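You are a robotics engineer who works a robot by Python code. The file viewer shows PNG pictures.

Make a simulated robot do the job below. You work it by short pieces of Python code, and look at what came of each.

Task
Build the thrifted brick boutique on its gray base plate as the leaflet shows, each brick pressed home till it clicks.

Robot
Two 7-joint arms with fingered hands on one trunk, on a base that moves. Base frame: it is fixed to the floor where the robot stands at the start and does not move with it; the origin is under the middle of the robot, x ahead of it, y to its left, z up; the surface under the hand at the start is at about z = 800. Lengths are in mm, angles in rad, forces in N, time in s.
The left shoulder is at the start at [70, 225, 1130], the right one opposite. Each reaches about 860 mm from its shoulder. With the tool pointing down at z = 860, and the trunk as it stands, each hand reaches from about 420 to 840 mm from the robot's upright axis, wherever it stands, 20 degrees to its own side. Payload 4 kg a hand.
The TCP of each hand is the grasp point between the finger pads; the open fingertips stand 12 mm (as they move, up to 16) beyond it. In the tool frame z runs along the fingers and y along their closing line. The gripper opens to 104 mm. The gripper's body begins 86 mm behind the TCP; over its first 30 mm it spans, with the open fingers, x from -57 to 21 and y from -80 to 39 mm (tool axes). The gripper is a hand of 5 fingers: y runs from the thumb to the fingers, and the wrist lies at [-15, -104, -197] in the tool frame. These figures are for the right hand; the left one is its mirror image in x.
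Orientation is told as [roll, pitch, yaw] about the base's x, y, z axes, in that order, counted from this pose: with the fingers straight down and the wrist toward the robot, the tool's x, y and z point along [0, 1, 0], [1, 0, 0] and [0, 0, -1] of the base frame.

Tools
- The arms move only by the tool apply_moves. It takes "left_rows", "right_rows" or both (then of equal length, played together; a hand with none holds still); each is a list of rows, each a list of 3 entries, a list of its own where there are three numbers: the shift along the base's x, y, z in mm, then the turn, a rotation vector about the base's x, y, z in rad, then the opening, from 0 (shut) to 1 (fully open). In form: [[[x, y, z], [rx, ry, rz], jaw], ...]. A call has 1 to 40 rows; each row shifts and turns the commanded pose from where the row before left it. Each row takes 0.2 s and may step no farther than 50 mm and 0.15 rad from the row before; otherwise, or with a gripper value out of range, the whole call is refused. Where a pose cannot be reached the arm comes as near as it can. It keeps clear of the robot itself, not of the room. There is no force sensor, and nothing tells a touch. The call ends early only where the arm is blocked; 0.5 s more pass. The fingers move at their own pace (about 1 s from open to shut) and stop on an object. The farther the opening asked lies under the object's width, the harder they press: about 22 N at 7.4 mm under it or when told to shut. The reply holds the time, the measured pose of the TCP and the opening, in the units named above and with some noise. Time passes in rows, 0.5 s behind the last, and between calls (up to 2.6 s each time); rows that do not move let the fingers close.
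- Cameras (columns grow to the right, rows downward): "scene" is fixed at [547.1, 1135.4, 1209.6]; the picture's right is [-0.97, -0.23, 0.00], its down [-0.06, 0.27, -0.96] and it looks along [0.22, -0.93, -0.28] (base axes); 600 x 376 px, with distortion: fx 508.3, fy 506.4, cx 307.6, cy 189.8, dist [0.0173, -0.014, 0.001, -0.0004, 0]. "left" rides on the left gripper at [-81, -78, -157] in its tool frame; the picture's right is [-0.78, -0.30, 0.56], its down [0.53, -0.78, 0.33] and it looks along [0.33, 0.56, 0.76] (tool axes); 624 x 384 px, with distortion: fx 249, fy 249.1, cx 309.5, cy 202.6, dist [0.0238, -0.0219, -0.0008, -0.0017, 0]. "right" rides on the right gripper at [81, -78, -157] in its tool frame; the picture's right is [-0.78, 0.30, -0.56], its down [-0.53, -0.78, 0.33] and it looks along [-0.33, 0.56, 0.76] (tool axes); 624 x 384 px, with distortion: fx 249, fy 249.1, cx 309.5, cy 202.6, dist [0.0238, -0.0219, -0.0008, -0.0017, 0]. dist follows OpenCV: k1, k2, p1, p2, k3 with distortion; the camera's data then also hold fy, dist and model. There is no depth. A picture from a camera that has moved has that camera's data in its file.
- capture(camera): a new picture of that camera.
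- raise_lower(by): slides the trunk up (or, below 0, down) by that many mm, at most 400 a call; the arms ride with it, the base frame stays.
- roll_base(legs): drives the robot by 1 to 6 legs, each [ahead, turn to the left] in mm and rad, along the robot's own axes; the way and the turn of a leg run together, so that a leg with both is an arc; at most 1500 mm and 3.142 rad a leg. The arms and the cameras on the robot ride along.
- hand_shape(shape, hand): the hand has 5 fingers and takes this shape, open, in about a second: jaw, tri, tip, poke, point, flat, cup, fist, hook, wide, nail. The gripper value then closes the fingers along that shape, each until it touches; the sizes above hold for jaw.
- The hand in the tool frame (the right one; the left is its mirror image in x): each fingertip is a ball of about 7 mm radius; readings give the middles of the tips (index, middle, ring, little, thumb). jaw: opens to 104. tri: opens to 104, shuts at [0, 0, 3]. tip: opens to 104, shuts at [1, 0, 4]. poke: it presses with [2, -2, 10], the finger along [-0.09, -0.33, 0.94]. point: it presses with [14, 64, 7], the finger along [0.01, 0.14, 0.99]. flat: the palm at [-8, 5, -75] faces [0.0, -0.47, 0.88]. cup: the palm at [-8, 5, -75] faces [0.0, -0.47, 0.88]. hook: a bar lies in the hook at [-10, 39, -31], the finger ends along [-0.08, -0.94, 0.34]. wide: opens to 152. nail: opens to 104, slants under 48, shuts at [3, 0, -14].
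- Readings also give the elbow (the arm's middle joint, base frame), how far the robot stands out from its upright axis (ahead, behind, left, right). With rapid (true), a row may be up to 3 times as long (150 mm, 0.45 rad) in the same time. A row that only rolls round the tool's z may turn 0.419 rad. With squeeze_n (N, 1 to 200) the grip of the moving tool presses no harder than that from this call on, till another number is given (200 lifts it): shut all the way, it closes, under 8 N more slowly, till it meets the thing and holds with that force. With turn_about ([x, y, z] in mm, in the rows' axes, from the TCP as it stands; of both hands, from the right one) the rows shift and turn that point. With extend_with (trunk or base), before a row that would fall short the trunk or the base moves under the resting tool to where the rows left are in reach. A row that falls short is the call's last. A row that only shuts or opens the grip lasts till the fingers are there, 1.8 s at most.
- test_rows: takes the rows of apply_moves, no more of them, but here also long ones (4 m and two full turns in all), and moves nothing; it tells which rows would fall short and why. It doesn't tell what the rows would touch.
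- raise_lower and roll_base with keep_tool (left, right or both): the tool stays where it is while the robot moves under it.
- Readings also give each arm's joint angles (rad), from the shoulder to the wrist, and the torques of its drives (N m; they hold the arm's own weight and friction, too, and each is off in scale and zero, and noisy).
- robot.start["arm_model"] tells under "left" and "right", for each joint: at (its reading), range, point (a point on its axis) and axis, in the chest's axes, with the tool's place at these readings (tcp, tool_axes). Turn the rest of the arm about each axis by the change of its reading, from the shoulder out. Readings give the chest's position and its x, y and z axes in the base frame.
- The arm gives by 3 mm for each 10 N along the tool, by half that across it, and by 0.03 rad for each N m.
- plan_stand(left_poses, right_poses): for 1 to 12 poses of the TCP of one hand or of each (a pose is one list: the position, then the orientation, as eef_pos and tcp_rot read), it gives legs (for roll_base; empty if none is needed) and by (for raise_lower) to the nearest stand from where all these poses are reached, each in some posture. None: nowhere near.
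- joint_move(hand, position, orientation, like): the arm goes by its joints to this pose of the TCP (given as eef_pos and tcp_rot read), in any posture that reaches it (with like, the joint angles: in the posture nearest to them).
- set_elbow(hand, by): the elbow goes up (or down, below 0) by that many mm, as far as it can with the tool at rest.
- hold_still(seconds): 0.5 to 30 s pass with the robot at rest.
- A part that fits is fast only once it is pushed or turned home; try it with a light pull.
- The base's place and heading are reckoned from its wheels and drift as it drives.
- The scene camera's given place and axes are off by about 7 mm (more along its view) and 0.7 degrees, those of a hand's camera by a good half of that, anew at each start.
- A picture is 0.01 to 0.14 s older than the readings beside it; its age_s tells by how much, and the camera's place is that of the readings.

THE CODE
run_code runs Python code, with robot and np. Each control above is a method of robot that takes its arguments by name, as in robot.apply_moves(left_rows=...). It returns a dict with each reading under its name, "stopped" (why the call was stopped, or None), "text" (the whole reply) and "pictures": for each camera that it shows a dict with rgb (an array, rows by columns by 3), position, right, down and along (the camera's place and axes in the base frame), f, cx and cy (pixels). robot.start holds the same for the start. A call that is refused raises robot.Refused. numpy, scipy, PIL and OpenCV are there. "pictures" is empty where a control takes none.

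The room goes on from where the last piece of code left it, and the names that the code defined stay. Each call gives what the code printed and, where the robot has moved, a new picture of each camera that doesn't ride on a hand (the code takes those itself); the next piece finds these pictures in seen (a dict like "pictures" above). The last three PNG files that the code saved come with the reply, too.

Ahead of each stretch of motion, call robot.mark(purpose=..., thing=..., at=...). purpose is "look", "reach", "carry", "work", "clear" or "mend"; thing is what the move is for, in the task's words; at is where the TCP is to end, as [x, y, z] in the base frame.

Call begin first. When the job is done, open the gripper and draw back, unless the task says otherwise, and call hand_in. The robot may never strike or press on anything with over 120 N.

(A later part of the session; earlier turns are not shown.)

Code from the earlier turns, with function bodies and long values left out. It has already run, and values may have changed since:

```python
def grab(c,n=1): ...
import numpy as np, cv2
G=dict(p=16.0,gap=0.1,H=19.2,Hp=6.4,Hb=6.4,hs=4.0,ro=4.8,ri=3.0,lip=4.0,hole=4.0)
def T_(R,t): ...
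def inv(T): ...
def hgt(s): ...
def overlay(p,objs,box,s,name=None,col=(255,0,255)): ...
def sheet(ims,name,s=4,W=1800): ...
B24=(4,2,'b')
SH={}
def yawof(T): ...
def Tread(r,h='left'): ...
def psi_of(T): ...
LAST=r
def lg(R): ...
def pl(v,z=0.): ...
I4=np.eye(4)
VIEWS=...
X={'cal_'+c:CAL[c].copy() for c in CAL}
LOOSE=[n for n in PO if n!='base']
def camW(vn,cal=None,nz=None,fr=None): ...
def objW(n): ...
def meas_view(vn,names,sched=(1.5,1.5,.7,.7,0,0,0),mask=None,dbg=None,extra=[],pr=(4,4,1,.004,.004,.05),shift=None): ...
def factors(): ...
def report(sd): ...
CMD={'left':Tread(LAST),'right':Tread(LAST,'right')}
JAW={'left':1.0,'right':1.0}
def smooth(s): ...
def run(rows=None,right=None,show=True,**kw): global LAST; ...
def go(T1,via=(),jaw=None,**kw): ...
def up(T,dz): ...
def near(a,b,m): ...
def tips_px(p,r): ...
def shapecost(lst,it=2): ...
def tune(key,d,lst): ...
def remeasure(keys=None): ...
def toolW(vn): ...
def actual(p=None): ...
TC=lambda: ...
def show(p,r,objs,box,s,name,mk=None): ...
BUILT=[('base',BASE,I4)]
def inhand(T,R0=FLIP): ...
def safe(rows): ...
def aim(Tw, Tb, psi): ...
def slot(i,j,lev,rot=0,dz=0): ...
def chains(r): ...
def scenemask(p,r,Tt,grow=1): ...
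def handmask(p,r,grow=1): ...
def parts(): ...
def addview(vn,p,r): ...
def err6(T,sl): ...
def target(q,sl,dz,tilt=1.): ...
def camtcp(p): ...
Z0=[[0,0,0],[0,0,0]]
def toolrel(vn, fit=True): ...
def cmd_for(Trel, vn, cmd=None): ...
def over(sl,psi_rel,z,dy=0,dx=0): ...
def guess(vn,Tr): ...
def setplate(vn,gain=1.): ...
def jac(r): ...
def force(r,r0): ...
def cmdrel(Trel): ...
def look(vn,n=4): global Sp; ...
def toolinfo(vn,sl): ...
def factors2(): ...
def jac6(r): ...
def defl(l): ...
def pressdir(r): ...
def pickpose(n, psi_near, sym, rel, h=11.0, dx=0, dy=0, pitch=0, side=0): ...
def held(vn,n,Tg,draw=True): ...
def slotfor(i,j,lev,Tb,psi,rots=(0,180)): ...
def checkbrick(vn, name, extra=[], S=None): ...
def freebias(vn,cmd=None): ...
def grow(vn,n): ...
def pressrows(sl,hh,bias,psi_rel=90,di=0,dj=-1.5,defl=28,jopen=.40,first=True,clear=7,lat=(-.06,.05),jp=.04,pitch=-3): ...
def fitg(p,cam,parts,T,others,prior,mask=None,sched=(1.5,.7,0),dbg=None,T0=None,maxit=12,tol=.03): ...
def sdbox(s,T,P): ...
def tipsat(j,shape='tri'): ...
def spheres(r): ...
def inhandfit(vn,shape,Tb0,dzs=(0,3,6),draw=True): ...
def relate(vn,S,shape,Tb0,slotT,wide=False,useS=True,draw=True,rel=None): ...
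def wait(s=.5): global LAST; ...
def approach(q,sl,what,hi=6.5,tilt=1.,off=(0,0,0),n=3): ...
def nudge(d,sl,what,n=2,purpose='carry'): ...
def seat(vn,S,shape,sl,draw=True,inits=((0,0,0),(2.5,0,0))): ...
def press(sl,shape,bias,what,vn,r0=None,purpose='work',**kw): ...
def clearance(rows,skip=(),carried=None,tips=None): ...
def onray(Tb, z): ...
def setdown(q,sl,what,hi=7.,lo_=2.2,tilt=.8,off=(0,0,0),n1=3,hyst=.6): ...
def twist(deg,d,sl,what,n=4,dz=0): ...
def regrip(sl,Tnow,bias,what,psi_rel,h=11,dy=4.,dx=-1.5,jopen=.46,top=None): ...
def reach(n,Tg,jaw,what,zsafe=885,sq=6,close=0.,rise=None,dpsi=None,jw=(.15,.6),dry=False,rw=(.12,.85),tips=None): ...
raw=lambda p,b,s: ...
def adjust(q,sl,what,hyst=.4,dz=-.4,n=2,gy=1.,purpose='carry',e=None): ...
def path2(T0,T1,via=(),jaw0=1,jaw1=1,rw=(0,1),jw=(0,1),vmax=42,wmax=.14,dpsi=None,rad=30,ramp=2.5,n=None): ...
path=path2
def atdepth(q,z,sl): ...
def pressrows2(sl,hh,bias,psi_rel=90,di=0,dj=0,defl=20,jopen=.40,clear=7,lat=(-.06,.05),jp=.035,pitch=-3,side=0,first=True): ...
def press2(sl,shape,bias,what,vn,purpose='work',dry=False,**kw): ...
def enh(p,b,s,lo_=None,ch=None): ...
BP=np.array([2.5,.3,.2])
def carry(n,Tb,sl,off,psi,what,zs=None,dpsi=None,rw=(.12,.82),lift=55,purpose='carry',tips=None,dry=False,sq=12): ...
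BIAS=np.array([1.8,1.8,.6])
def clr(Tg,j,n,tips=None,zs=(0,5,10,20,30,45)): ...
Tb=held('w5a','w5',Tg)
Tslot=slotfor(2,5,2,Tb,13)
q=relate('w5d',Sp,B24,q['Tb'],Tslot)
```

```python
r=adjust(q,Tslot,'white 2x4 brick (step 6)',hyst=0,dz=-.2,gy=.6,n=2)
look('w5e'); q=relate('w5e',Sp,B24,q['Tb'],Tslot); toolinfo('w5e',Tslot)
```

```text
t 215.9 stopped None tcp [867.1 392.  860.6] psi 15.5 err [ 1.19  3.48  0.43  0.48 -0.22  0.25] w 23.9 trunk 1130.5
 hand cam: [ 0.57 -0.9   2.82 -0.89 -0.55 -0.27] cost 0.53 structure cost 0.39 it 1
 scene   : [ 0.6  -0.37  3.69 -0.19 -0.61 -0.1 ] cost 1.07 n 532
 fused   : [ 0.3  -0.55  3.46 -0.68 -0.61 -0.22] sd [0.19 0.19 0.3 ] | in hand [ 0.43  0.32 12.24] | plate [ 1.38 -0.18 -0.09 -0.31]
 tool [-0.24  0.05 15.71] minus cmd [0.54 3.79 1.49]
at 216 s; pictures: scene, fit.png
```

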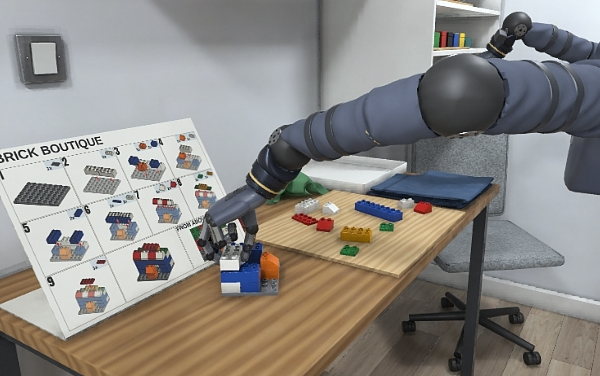

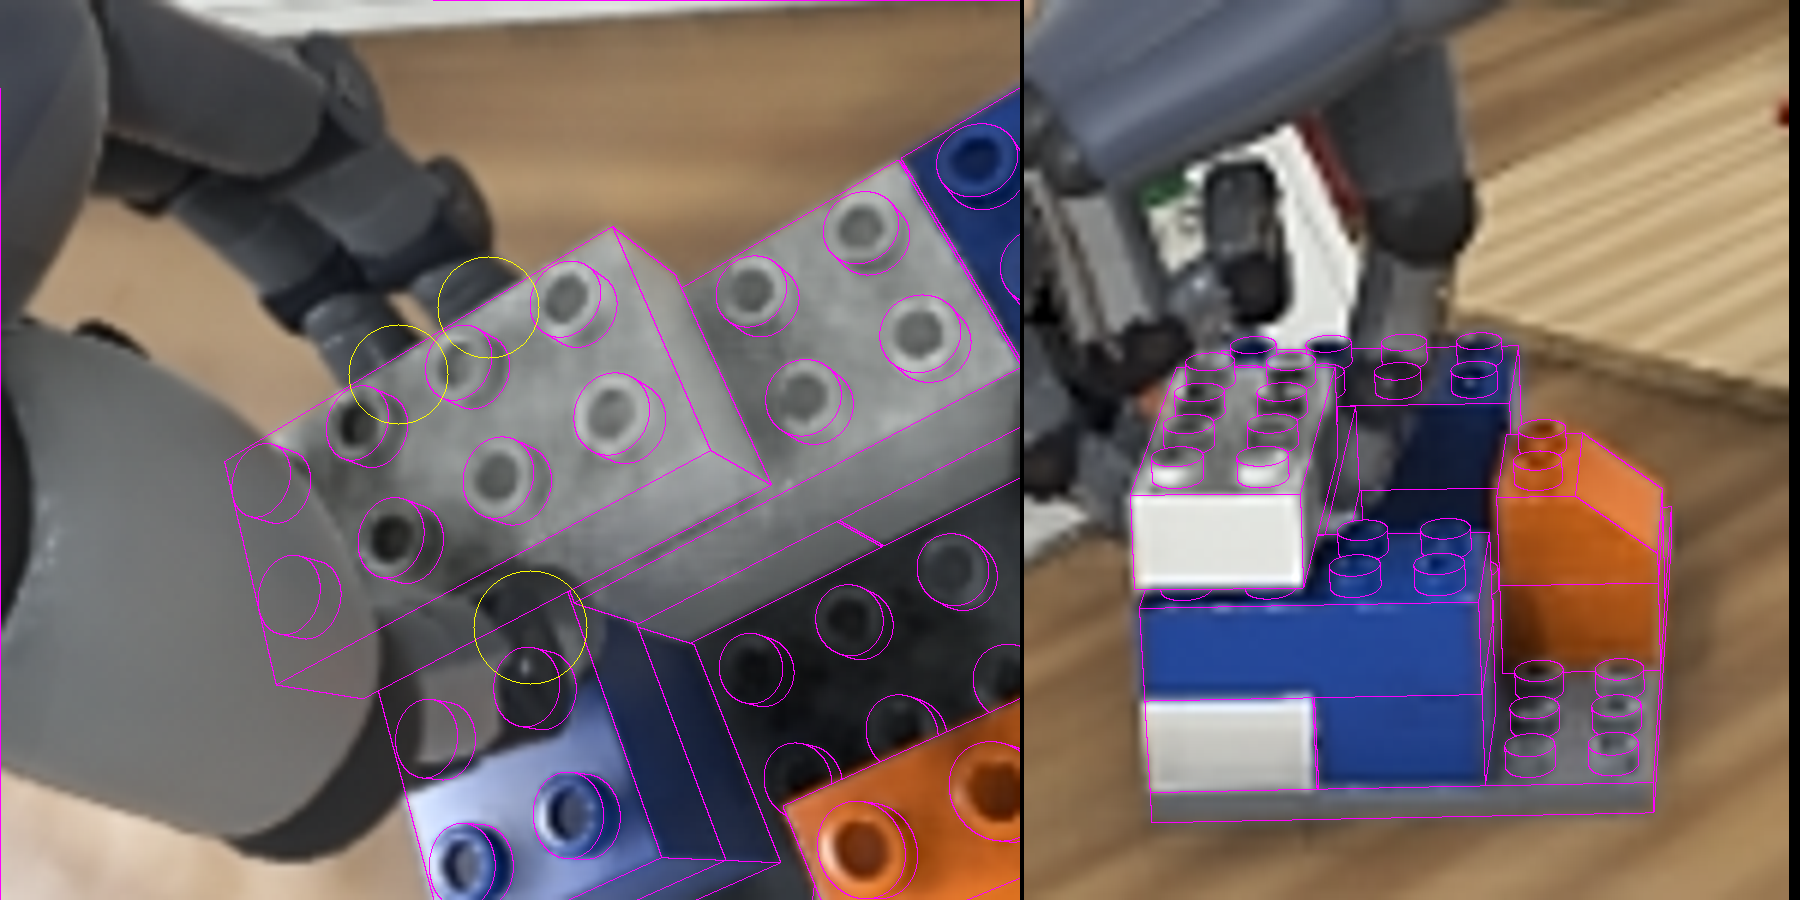

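```python
setplate('w5e',.3); bias=np.array([1.2,2.2,1.0])
e=press2(Tslot,B24,bias,'white 2x4 brick (step 6)','w5f',psi_rel=90,di=-1.5,dj=0,defl=27,jp=.04,jopen=.42)
```

```text
t 220.8 stopped None tcp [867.7 391.9 877.9] psi 15.7 err [ 4.33 -0.31 27.49 -0.08 -2.26  0.19] w 8.8 trunk 1132.2
 tips [[-7.9, 8.8, 2.2], [8.8, 8.5, 2.3]] [0.9, -11.4, 4.3] force [ 3.94  5.7  34.54]
 seat (hand cam): z 0.12 tilt -0.1 -0.6 corners [-0.17 -0.23  0.48  0.41] cost 0.50 n 2556 structure 0.43 plate [-0.04 -1.03 -0.72 -0.46]
 seat (scene)   : z -0.09 tilt 1.1 -0.1 n 578
 tool [-0.9   0.37 31.97] minus cmd [ 3.34  0.37 27.51]
at 221 s; pictures: scene, fit.png
```

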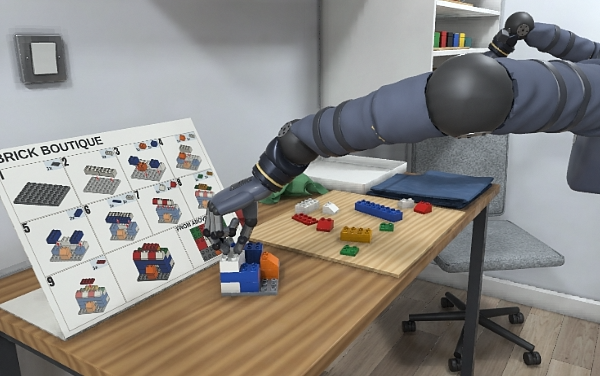

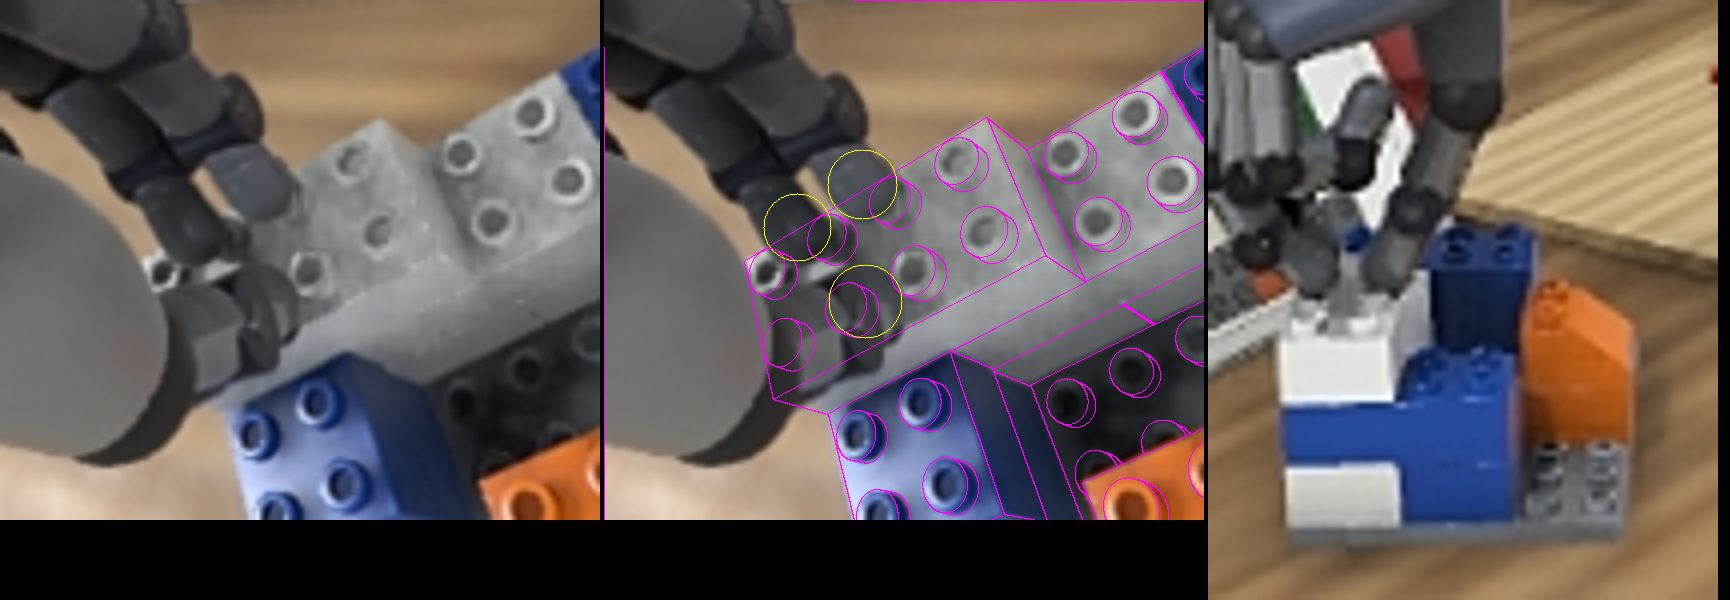

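```python
BUILT.append(('w5',B24,Tslot)); setplate('w5f',.3); print(X['o_base'])
Tg=pickpose('w4',-20,180,90,h=11,dx=0,dy=3.5,pitch=5); print(psi_of(Tg),clr(Tg,.44,'w4'))
r=reach('w4',up(Tg,20),.44,'white 2x4 brick (step 6)',zsafe=930,sq=7,close=None)
def loosefit(vn,names,box=(200,140,450,340),s=5):
    p=VIEWS[vn]['p']; mk=VIEWS[vn]['mask']; Ci=inv(camW(vn)); out={}; ob=[]
    for n in names:
        m=fitg(p,'left',[(SH[n],I4)],Ci@objW(n),[(SH[k],Ci@objW(k)) for k in LOOSE if k!=n],[3,3,.7,.004,.004,.04],mk,(2,1.5,1,.5,0,0))
        if m: out[n]=TC()@m['T']; ob.append((SH[n],m['T'])); print(n,'in tool',out[n][:3,3],'vs map',err6(camW(vn)@m['T'],objW(n)),'cost %.2f n %d'%(m['cost'],m['n']))
    show(p,LAST,ob,box,s,'fit.png'); return out
look('w4a'); o=loosefit('w4a',['w4','ws1']); print('planned',(inv(up(Tg,20))@objW('w4'))[:3,3],(inv(up(Tg,20))@objW('ws1'))[:3,3])
```

```text
[844.11 352.39  -1.3 ]
-19.280599655452193 {'ws1': 2.9}
 clearance {'leaflet': 57.3, 'ws1': 12.2}
t 224.8 stopped None tcp [843.1 -31.6 843.3] psi -19.0 err [ 2.6   0.08 -0.24  0.26 -0.29  0.29] w 44.7 trunk 1132.1
18 rows; tips [[-9.6, 30.3, 3.3], [9.2, 30.4, 3.5], [25.7, -7.8, -55.4], [35.7, -7.9, -61.6], [-0.1, -30.8, 3.2]]
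w4 in tool [-0.33 -2.23 34.3 ] vs map [ 0.02  2.51  1.27 -0.29 -0.12 -0.35] cost 0.63 n 3498
ws1 in tool [-17.34 -61.03  38.84] vs map [ 0.25 -2.57  1.53 -0.27  0.66  0.06] cost 0.35 n 3342
planned [-0.   -0.8  34.18] [-16.72 -59.45  39.31]
at 225 s; pictures: scene, fit.png
```

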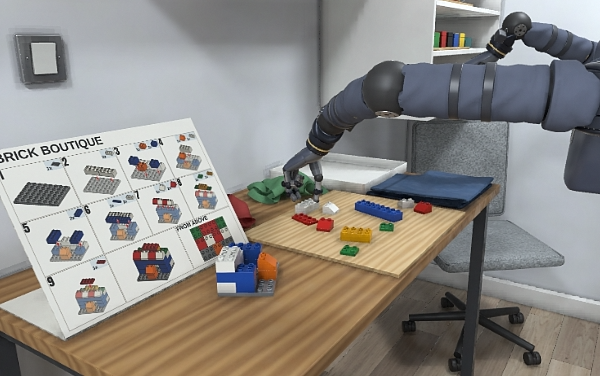

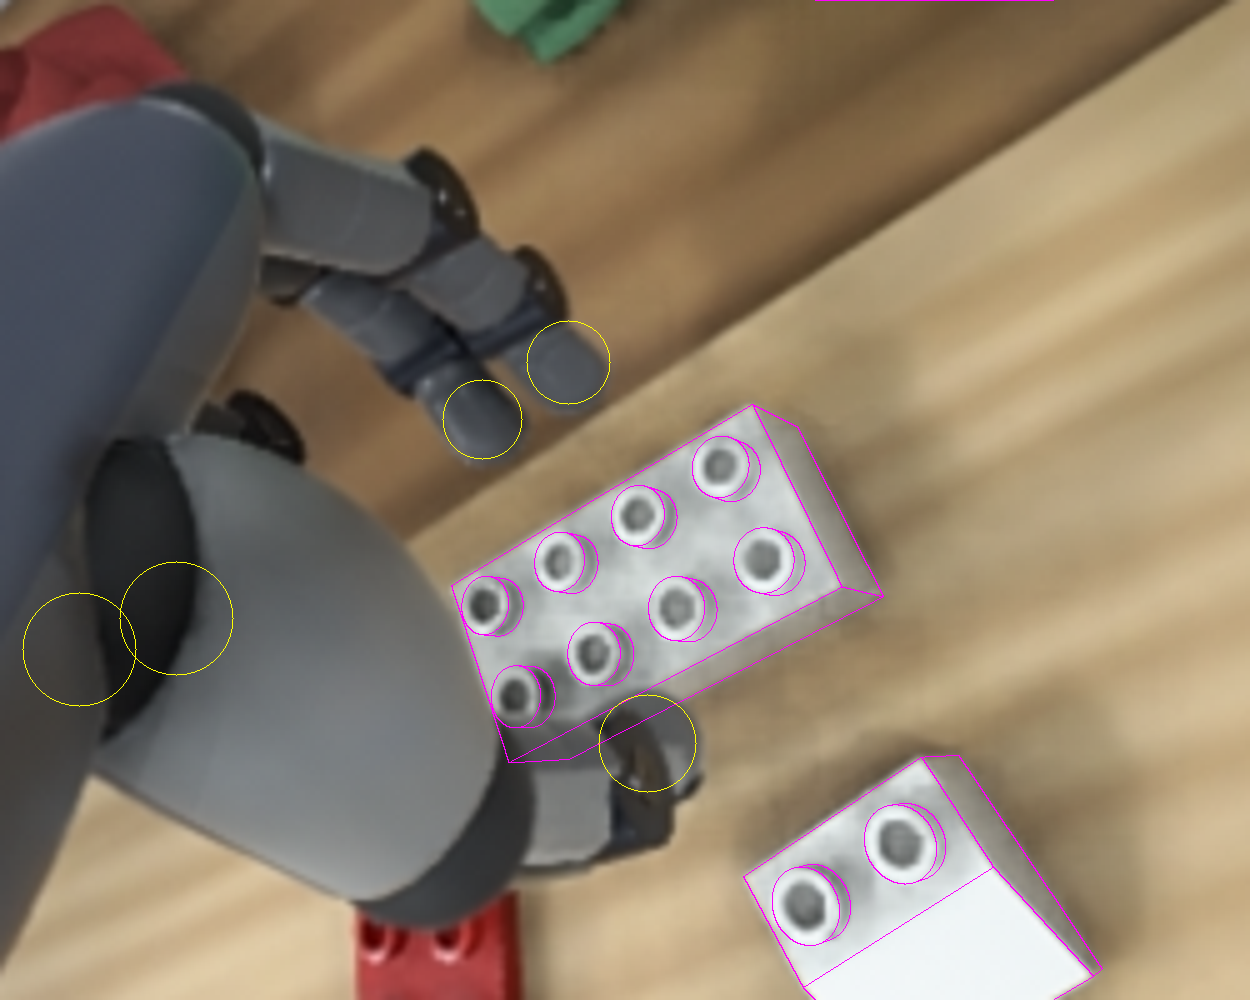

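```python
def scenefit(S=None,draw=True,box=(200,195,300,305)):
    S=S or grab('scene',6); C0=inv(camW('S0'))@objW('base'); sm=scenemask(S,LAST,Tread(LAST)); best=None
    for dx,dy in((0,0),(0,4),(0,-4),(0,8)):
        m=fitg(S,'scene',parts(),C0@T_(I4[:3,:3],[dx,dy,0]),[],[6,6,.7,.001,.001,.05],sm,(2,1.2,.7,0,0))
        if m and(best is None or m['cost']<best['cost']): best=m
    print(' scene: plate moved',err6(inv(C0)@best['T'],I4),'cost %.2f'%best['cost'])
    if draw: sheet([raw(S,box,8),overlay(S,[(s,best['T']@t) for s,t in parts()],box,8)],'fit.png',1,W=1730)
    return camW('S0')@best['T']
Wn=scenefit()
```

```text
scene: plate moved [-4.02  4.57 -0.28 -0.04  0.03 -2.61] cost 0.62
at 225 s; pictures: fit.png
```

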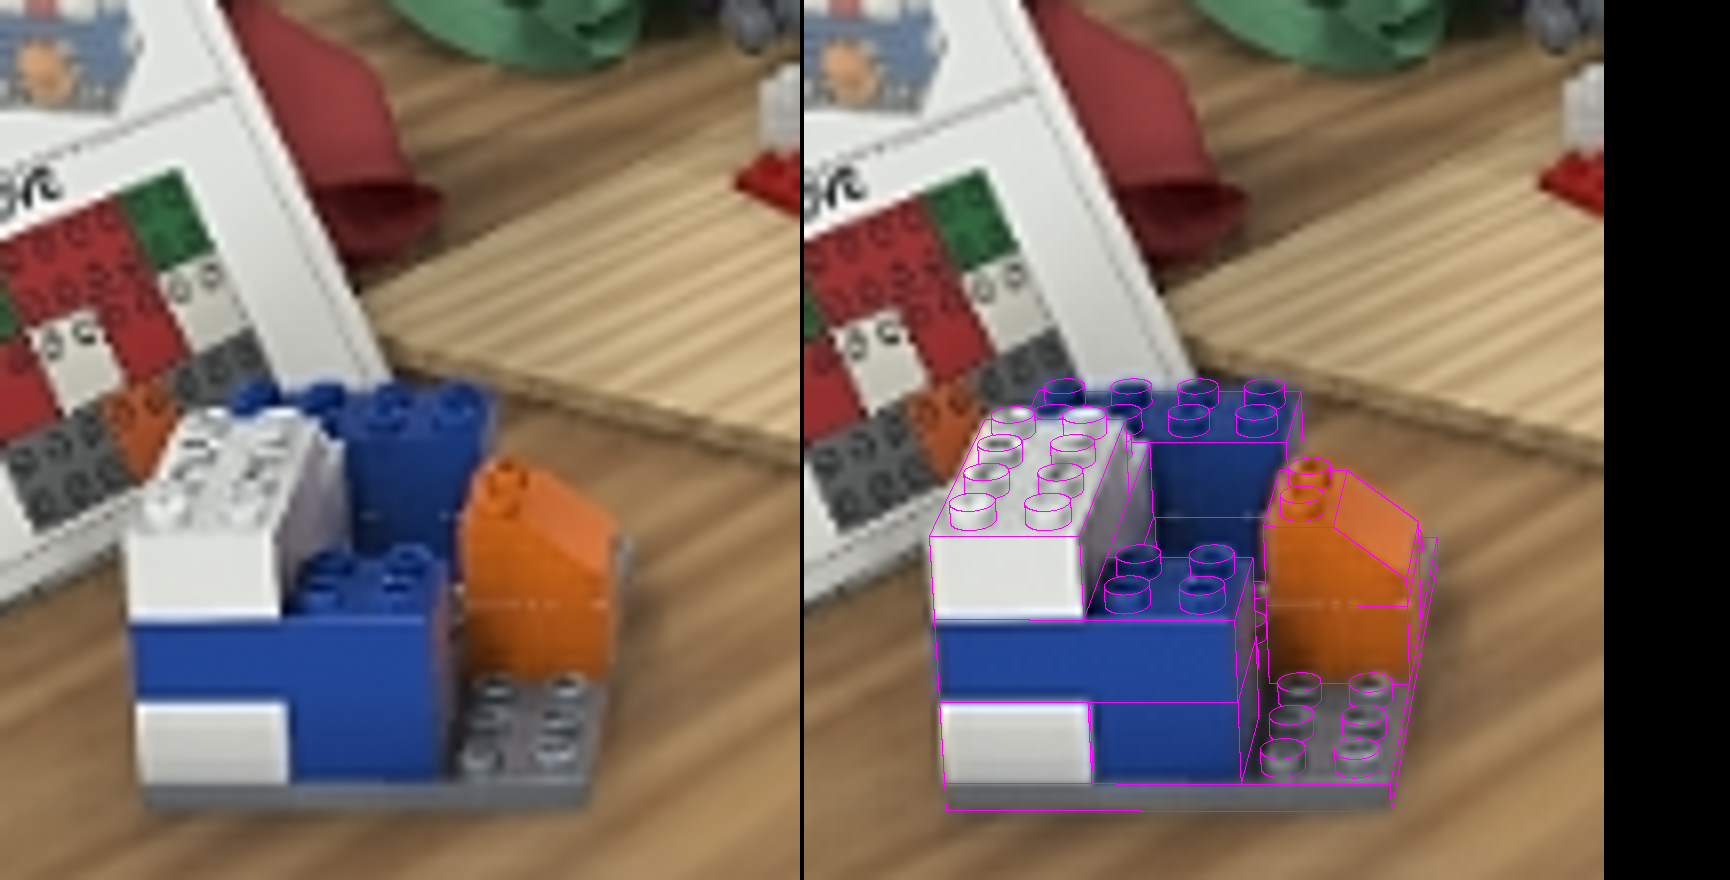

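```python
X['o_base']=np.array([Wn[0,3],Wn[1,3],yawof(Wn)]); print(X['o_base'],np.degrees(yawof(Wn)))
j=JAW['left']; rows=[[[0,0,-d],[0,0,0],j] for d in(6.,8.,4.5,1.5)]+[Z0+[0.]]; safe(rows)
robot.mark(purpose='reach',thing='white 2x4 brick (step 6)',at=Tg[:3,3].tolist()); r=run(rows,squeeze_n=7); print(r['left_fingertips'])
Tb=held('w4b','w4',Tg)
```

```text
[847.45 357.47  -1.35] -77.28592806435039
t 227.2 stopped None tcp [842.8 -30.1 823.5] psi -19.0 err [ 2.3   1.58 -0.04  0.39 -0.45  0.27] w 30.3 trunk 1132.1
[[-8.6, 21.1, 3.9], [7.7, 20.6, 3.9], [24.7, -6.7, -59.1], [35.8, -7.6, -65.3], [-1.5, -22.1, 1.8]]
 in hand [-1.22  0.31 13.14] turn [ 1.06 -0.25  0.08] planned [-0.   -2.54 14.26] cost 0.56
at 227 s; pictures: scene, fit.png
```

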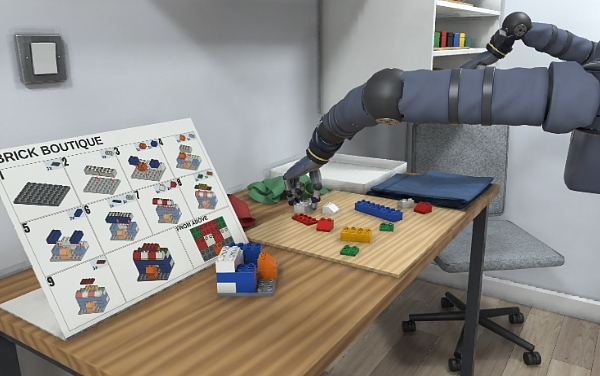

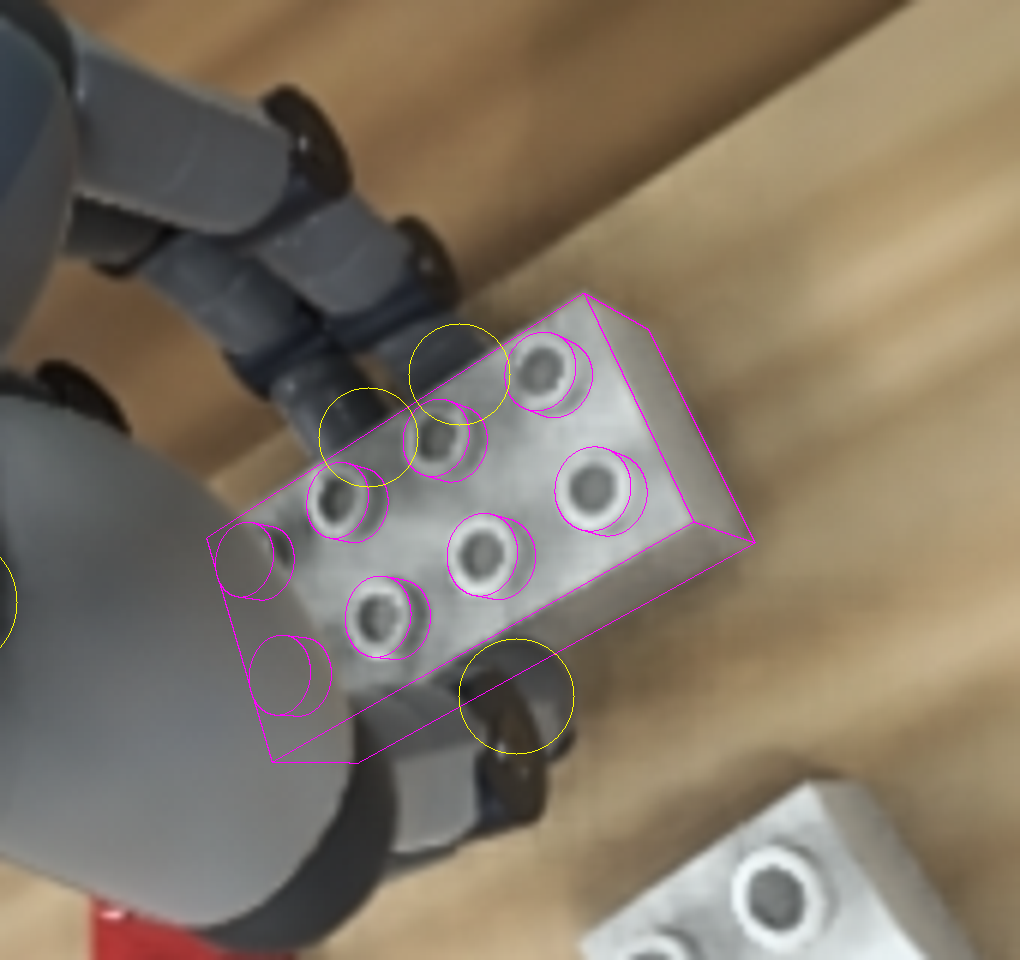

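```python
def carry(n,Tb,sl,off,psi,what,zs=None,dpsi=None,rw=(.12,.82),lift=55,purpose='carry',tips=None,dry=False,sq=12,pre=1):
    Tw=objW('base')@T_(I4[:3,:3],off)@sl@inv(Tb); print(' hover psi %.1f'%psi_of(Tw)); assert abs((psi_of(Tw)-psi+180)%360-180)<20
    Tc=Tw.copy(); Tc[:3,3]-=BIAS; p0=CMD['left'][:3,3]; j=JAW['left']
    z1=p0[2]+lift; z2=Tc[2,3]+38 if zs is None else zs; Tm=up(Tc,9)
    if dpsi is None: dpsi=psi_of(Tc)-psi_of(CMD['left'])
    via=([np.r_[p0[:2],max(z1,z2-15)]] if lift else [])+[np.r_[Tc[:2,3],z2]]
    rows=[Z0+[j]]*pre+[[[0,0,3.],[0,0,0],j]]+path(up(CMD['left'],3),Tm,via,j,j,rw=rw,dpsi=dpsi,rad=28,wmax=.14,vmax=34)+[[[0,0,-6.],[0,0,0],j],[[0,0,-3.],[0,0,0],j]]
    c=clearance([[a,b,.25] for a,b,_ in rows],skip=(n,),carried=(SH[n],Tb),tips=tips or LAST); safe(rows)
    if dry: return rows
    assert min(c.values())>0
    robot.mark(purpose=purpose,thing=what,at=Tw[:3,3].tolist()); r=run(rows,squeeze_n=sq); print(len(rows),'rows; tips',r['left_fingertips'])
    if n in LOOSE: LOOSE.remove(n)
    return r
Tslot=slotfor(6,5,2,Tb,13)
r=carry('w4',Tb,Tslot,[8,0,15],13,'white 2x4 brick (step 6)')
look('w4c'); q=relate('w4c',Sp,B24,Tb,Tslot,wide=True); toolinfo('w4c',Tslot); print(np.degrees(yawof(Tslot)))
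```

```text
hover psi 12.8
 clearance {'leaflet': 42.8, 'ws1': 7.7, 'built w2': 10.0, 'built b24b': 11.5, 'built w5': 9.7}
t 232.0 stopped None tcp [887.9 325.7 873.7] psi 12.9 err [ 2.12  0.6   0.22  0.46 -0.06  0.13] w 27.6 trunk 1130.4
20 rows; tips [[-8.7, 20.3, 4.5], [8.7, 19.8, 3.3], [24.8, -3.8, -64.9], [37.6, -4.4, -70.7], [0.2, -20.4, 3.7]]
 hand cam: [-5.61  1.   14.48  0.49 -0.98 -0.45] cost 0.62 structure cost 0.52 it 1
 scene   : [-5.74  1.53 15.76  0.52 -2.58 -0.11] cost 1.37 n 423
 fused   : [-6.08  1.41 15.57  0.52 -1.3  -0.41] sd [0.2  0.18 0.37] | in hand [-1.36 -0.59 12.76] | plate [1.96 0.76 1.42 0.17]
 tool [ 4.9  -0.03 28.29] minus cmd [0.76 3.56 0.75]
180.0
at 232 s; pictures: scene, fit.png
```

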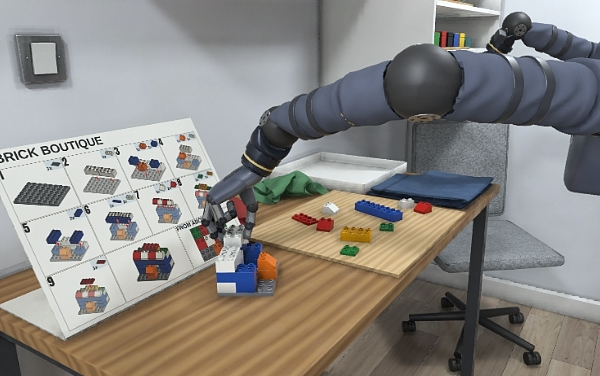

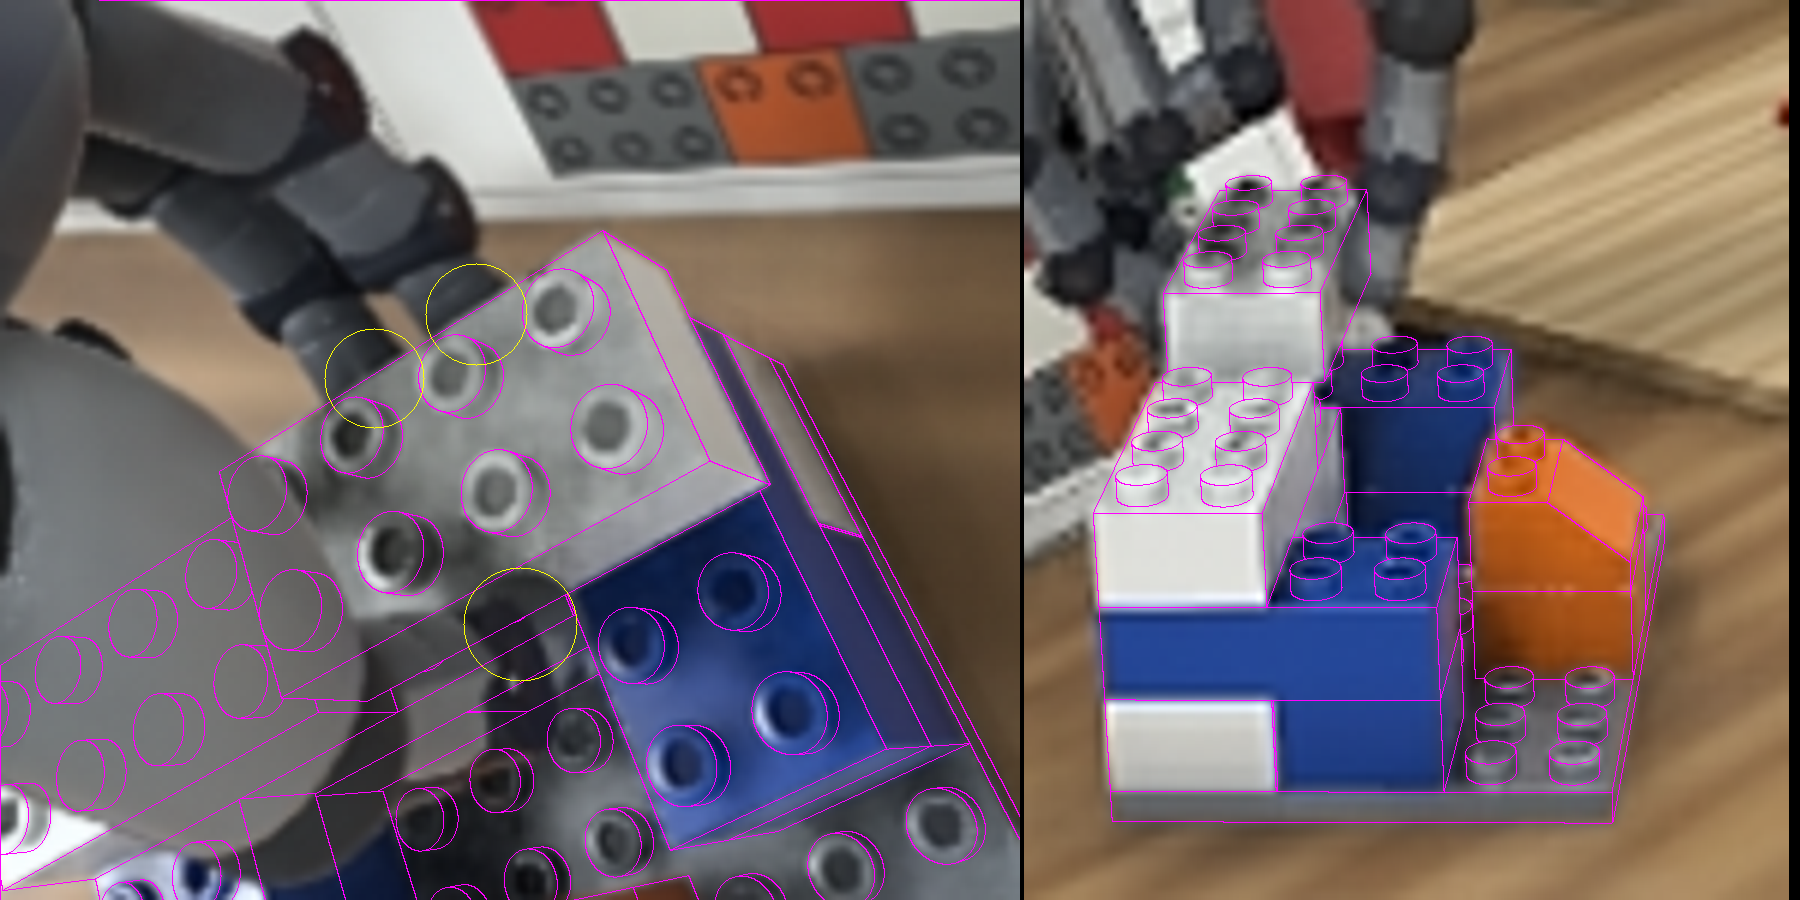

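```python
setplate('w4c',.6)
r=setdown(q,Tslot,'white 2x4 brick (step 6)',tilt=.7,lo_=2.2,hyst=.5,off=(0,.4,0))
look('w4d'); q=relate('w4d',Sp,B24,q['Tb'],Tslot); toolinfo('w4d',Tslot)
```

```text
t 233.3 stopped None tcp [888.9 334.3 861.3] psi 13.4 err [ 2.71  2.19  1.2   0.59 -0.12  0.24] w 27.4 trunk 1130.5
 hand cam: [ 0.59 -0.53  2.82  0.16 -0.18 -0.1 ] cost 0.61 structure cost 0.53 it 2
 scene   : [ 0.53 -0.43  3.55 -0.38 -0.06  0.07] cost 1.38 n 332
 fused   : [ 0.37 -0.35  3.31  0.14 -0.18 -0.09] sd [0.2  0.18 0.39] | in hand [-1.22 -0.36 13.23] | plate [-1.07  1.48 -0.2   0.21]
 tool [-1.59  1.43 16.5 ] minus cmd [1.09 2.22 2.35]
at 233 s; pictures: scene, fit.png
```

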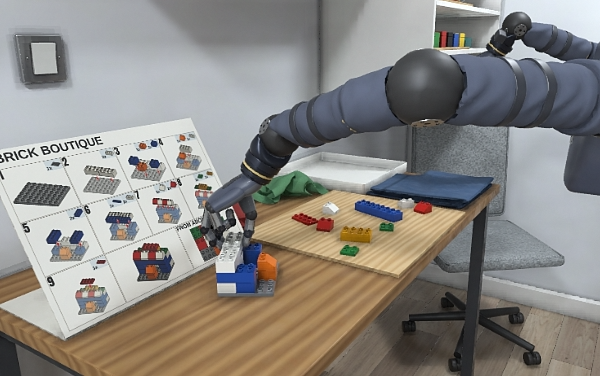

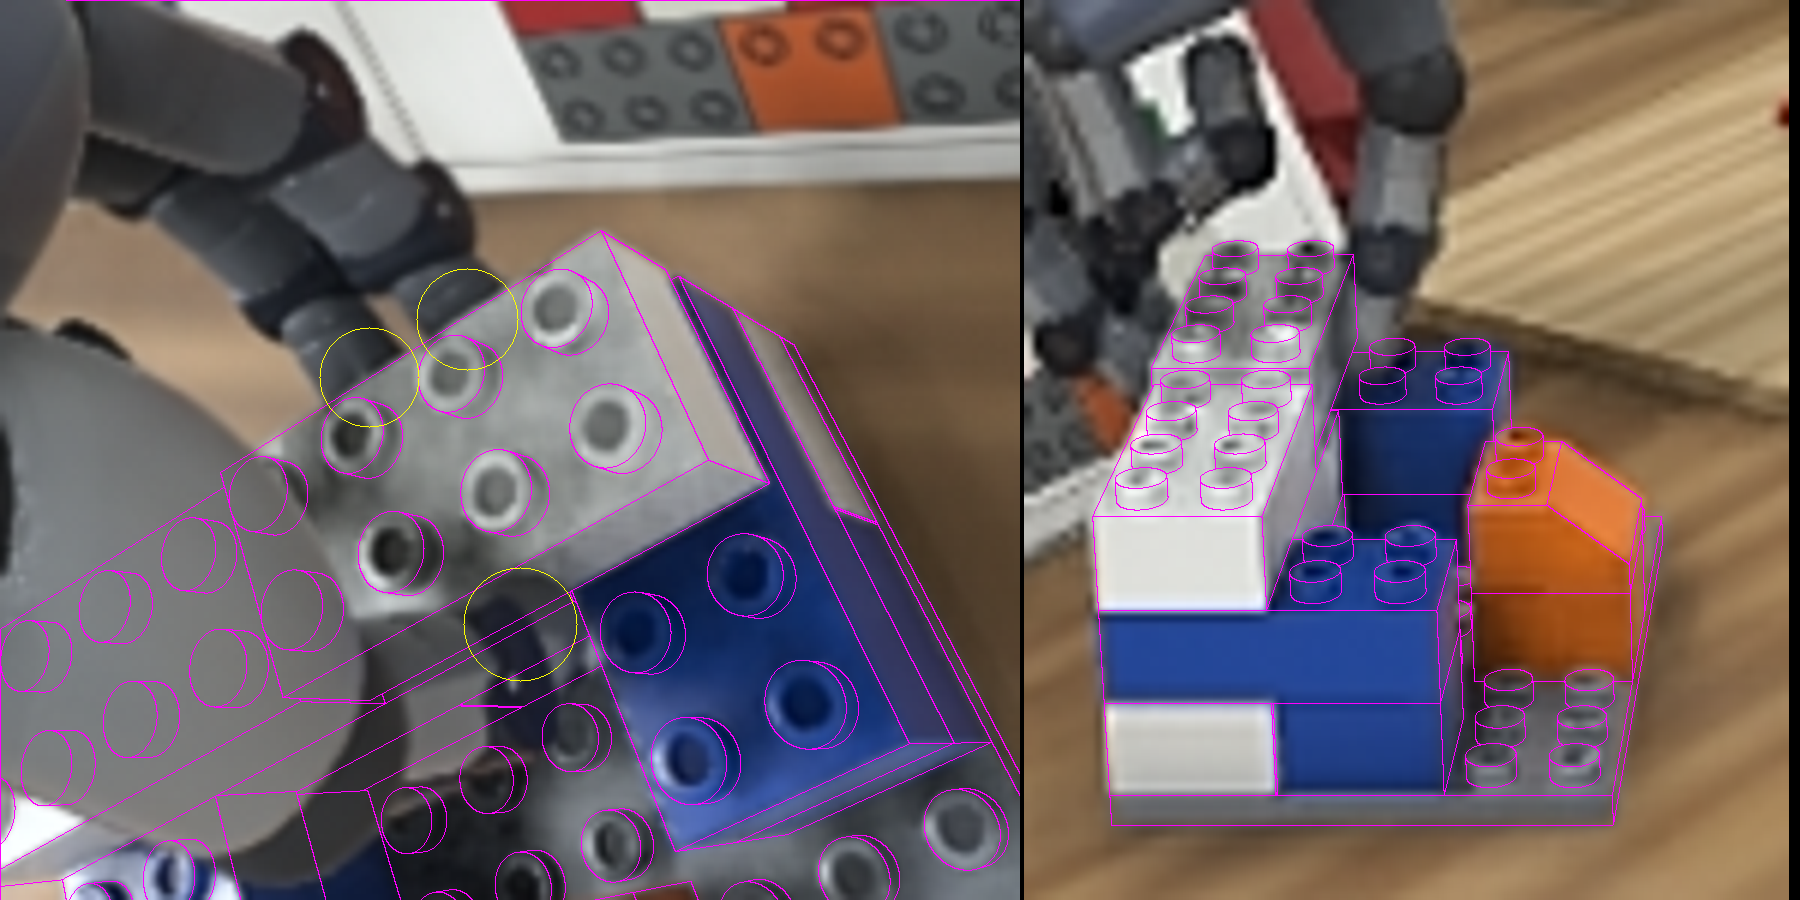

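```python
UNLOAD=None
def press2(sl,shape,bias,what,vn,purpose='work',dry=False,**kw):
    global UNLOAD
    rows,Tp=pressrows2(sl,hgt(shape)+G['hs'],bias,**kw); safe(rows); r0=LAST
    if dry: print(len(rows)); return rows
    robot.mark(purpose=purpose,thing=what,at=Tp[:3,3].tolist()); r=run(rows,squeeze_n=200); print(' tips',r['left_fingertips'][:2],r['left_fingertips'][4],'force',force(r,r0)[0])
    UNLOAD=CMD['left'].copy(); UNLOAD[:3,3]-=np.sum([x[0] for x in rows[-5:]],axis=0)
    look(vn); grow(vn,1); e=seat(vn,Sp,shape,sl); toolinfo(vn,sl); return e
setplate('w4d',.5); bias=np.array([1.4,2.0,1.3])
e=press2(Tslot,B24,bias,'white 2x4 brick (step 6)','w4e',psi_rel=90,di=-1.5,dj=0,defl=27,jp=.035,jopen=.42,lat=(-.075,.05))
```

```text
t 239.0 stopped None tcp [883.  330.4 879.5] psi 13.4 err [-0.13 -3.63 29.39  0.07 -1.55  0.46] w 2.3 trunk 1131.6
 tips [[-9.3, 9.0, 4.1], [9.1, 9.2, 3.9]] [1.6, -7.5, 2.4] force [-6.4   2.41 39.13]
 seat (hand cam): z 0.19 tilt -0.8 0.1 corners [ 0.45  0.03  0.35 -0.07] cost 0.49 n 2349 structure 0.58 plate [ 0.75 -2.09 -0.29  0.34]
 seat (scene)   : z -0.37 tilt 0.9 0.5 n 341
 tool [ 0.62 -2.47 33.37] minus cmd [ 1.5  -1.97 29.2 ]
at 239 s; pictures: scene, fit.png
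```

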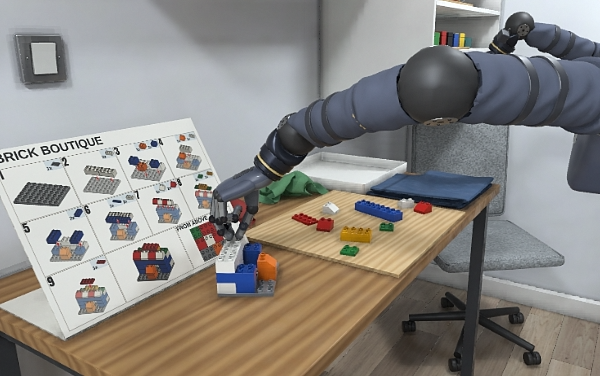

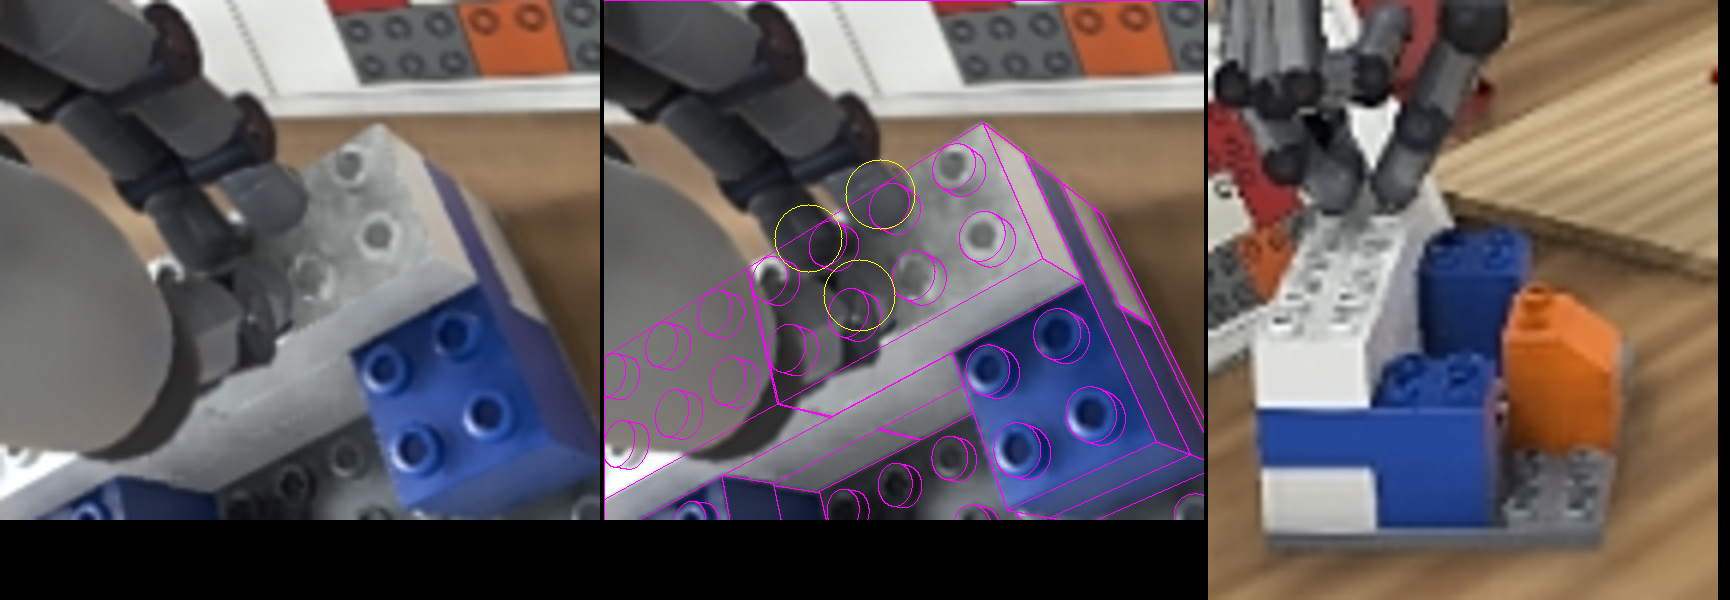

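```python
BUILT.append(('w4',B24,Tslot)); setplate('w4e',.3); print(X['o_base'])
def reach(n,Tg,jaw,what,zsafe=885,sq=7,close=0.,dpsi=None,jw=(.15,.6),dry=False,rw=(.1,.85),tips=None,slow=True):
    global UNLOAD
    Tc=Tg.copy(); Tc[:3,3]-=BP; T0=CMD['left']; j=JAW['left']; rows=[]
    if UNLOAD is not None: rows=path(T0,UNLOAD,jaw0=j,jaw1=j,n=3); T0=UNLOAD
    p0=T0[:3,3]; zs=max(zsafe,p0[2]); Tm=up(Tc,9) if slow else Tc
    if dpsi is None: dpsi=psi_of(Tc)-psi_of(T0)
    rows+=path(T0,Tm,[np.r_[p0[:2],zs],np.r_[Tc[:2,3],max(Tc[2,3]+(60 if slow else 25),880)]],j,jaw,rw=rw,jw=jw,dpsi=dpsi,rad=26,wmax=.145,vmax=40)
    if slow: rows+=[[[0,0,-6.],[0,0,0],jaw],[[0,0,-3.],[0,0,0],jaw]]
    c=clearance(rows,skip=(n,BUILT[-1][0]),tips=tips); assert min(c.values())>1.5 or dry
    if close is not None: rows+=[Z0+[close]]
    safe(rows)
    if dry: print(len(rows)); return rows
    robot.mark(purpose='reach',thing=what,at=Tg[:3,3].tolist())
    r=run(rows,squeeze_n=sq); UNLOAD=None; print(len(rows),'rows; tips',r['left_fingertips']); return r
def shape(s):
    global LAST
    r=robot.hand_shape(shape=s,hand='left'); LAST=r; JAW['left']=1.; print('t',r['t'],r['stopped'],'w',r['left_gripper_width'],r['left_fingertips']); return r
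Tg=pickpose('b28',-35,180,0,h=12,dx=-1.5,dy=1)@T_(I4[:3,:3],[0,0,10]); print(psi_of(Tg),Tg[:3,3])
# can the hand lay it with the fingers on the left end?
Tw=objW('base')@slot(4,3,2,180)@inv(inv(Tg)@objW('b28')); print(psi_of(Tw),Tw[:3,3])
rows=path(CMD['left'],up(Tg,60),dpsi=psi_of(Tg)-psi_of(CMD['left']),n=5)+path(up(Tg,60),Tg,n=2)+path(Tg,up(Tg,80),n=2)+path(up(Tg,80),up(Tw,50),dpsi=psi_of(Tw)-psi_of(Tg),n=14)+path(up(Tw,50),Tw,n=2)
print(robot.test_rows(left_rows=rows)['text'])
```

```text
[848.2  356.75  -1.34]
-34.731674905198616 [663.31 -37.45 815.06]
103.02889162021928 [849.43 358.07 851.25]
every row is in reach
left fingertips at the last pose, as now bent (base frame): [[858.0, 370.0, 847.0], [840.0, 366.0, 847.0], [828.0, 347.0, 907.0], [818.0, 343.0, 913.0], [851.0, 352.0, 849.0]]
at 239 s; pictures: scene
```

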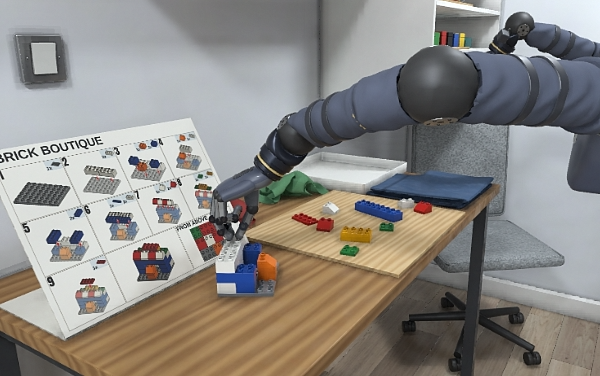

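```python
r=reach('b28',up(Tg,50),1.,'blue 2x8 brick (step 6)',zsafe=925,close=None,slow=False,jw=(.25,.9))
r=shape('wide')
look('b8a'); o=loosefit('b8a',['b28'],box=(150,90,480,384),s=4); print('planned',(inv(up(Tg,50))@objW('b28'))[:3,3]); print(r['left_eef_pos'],CMD['left'][:3,3])
```

```text
clearance {'leaflet': 69.2}
t 243.0 stopped None tcp [663.6 -35.3 865.7] psi -34.3 err [ 2.79  2.45  0.84  0.19 -0.13  0.47] w 97.1 trunk 1128.9
18 rows; tips [[-9.0, 54.0, 4.1], [8.2, 59.8, 4.1], [25.1, -6.0, -56.4], [35.5, -7.5, -62.1], [1.0, -59.1, 2.0]]
t 243.9 None w 149.6 [[-6.2, 81.1, -13.4], [10.9, 80.4, -10.7], [29.0, 76.8, -12.1], [47.7, 68.7, -27.4], [-1.0, -83.3, -15.3]]
b28 in tool [-1.05 -1.43 56.85] vs map [-3.9  -0.23  1.4   0.33 -0.32 -0.22] cost 0.35 n 7223
planned [ 1.5 -1.  55.3]
[663.4, -35.4, 865.8] [660.81 -37.75 864.86]
at 244 s; pictures: scene, fit.png
```

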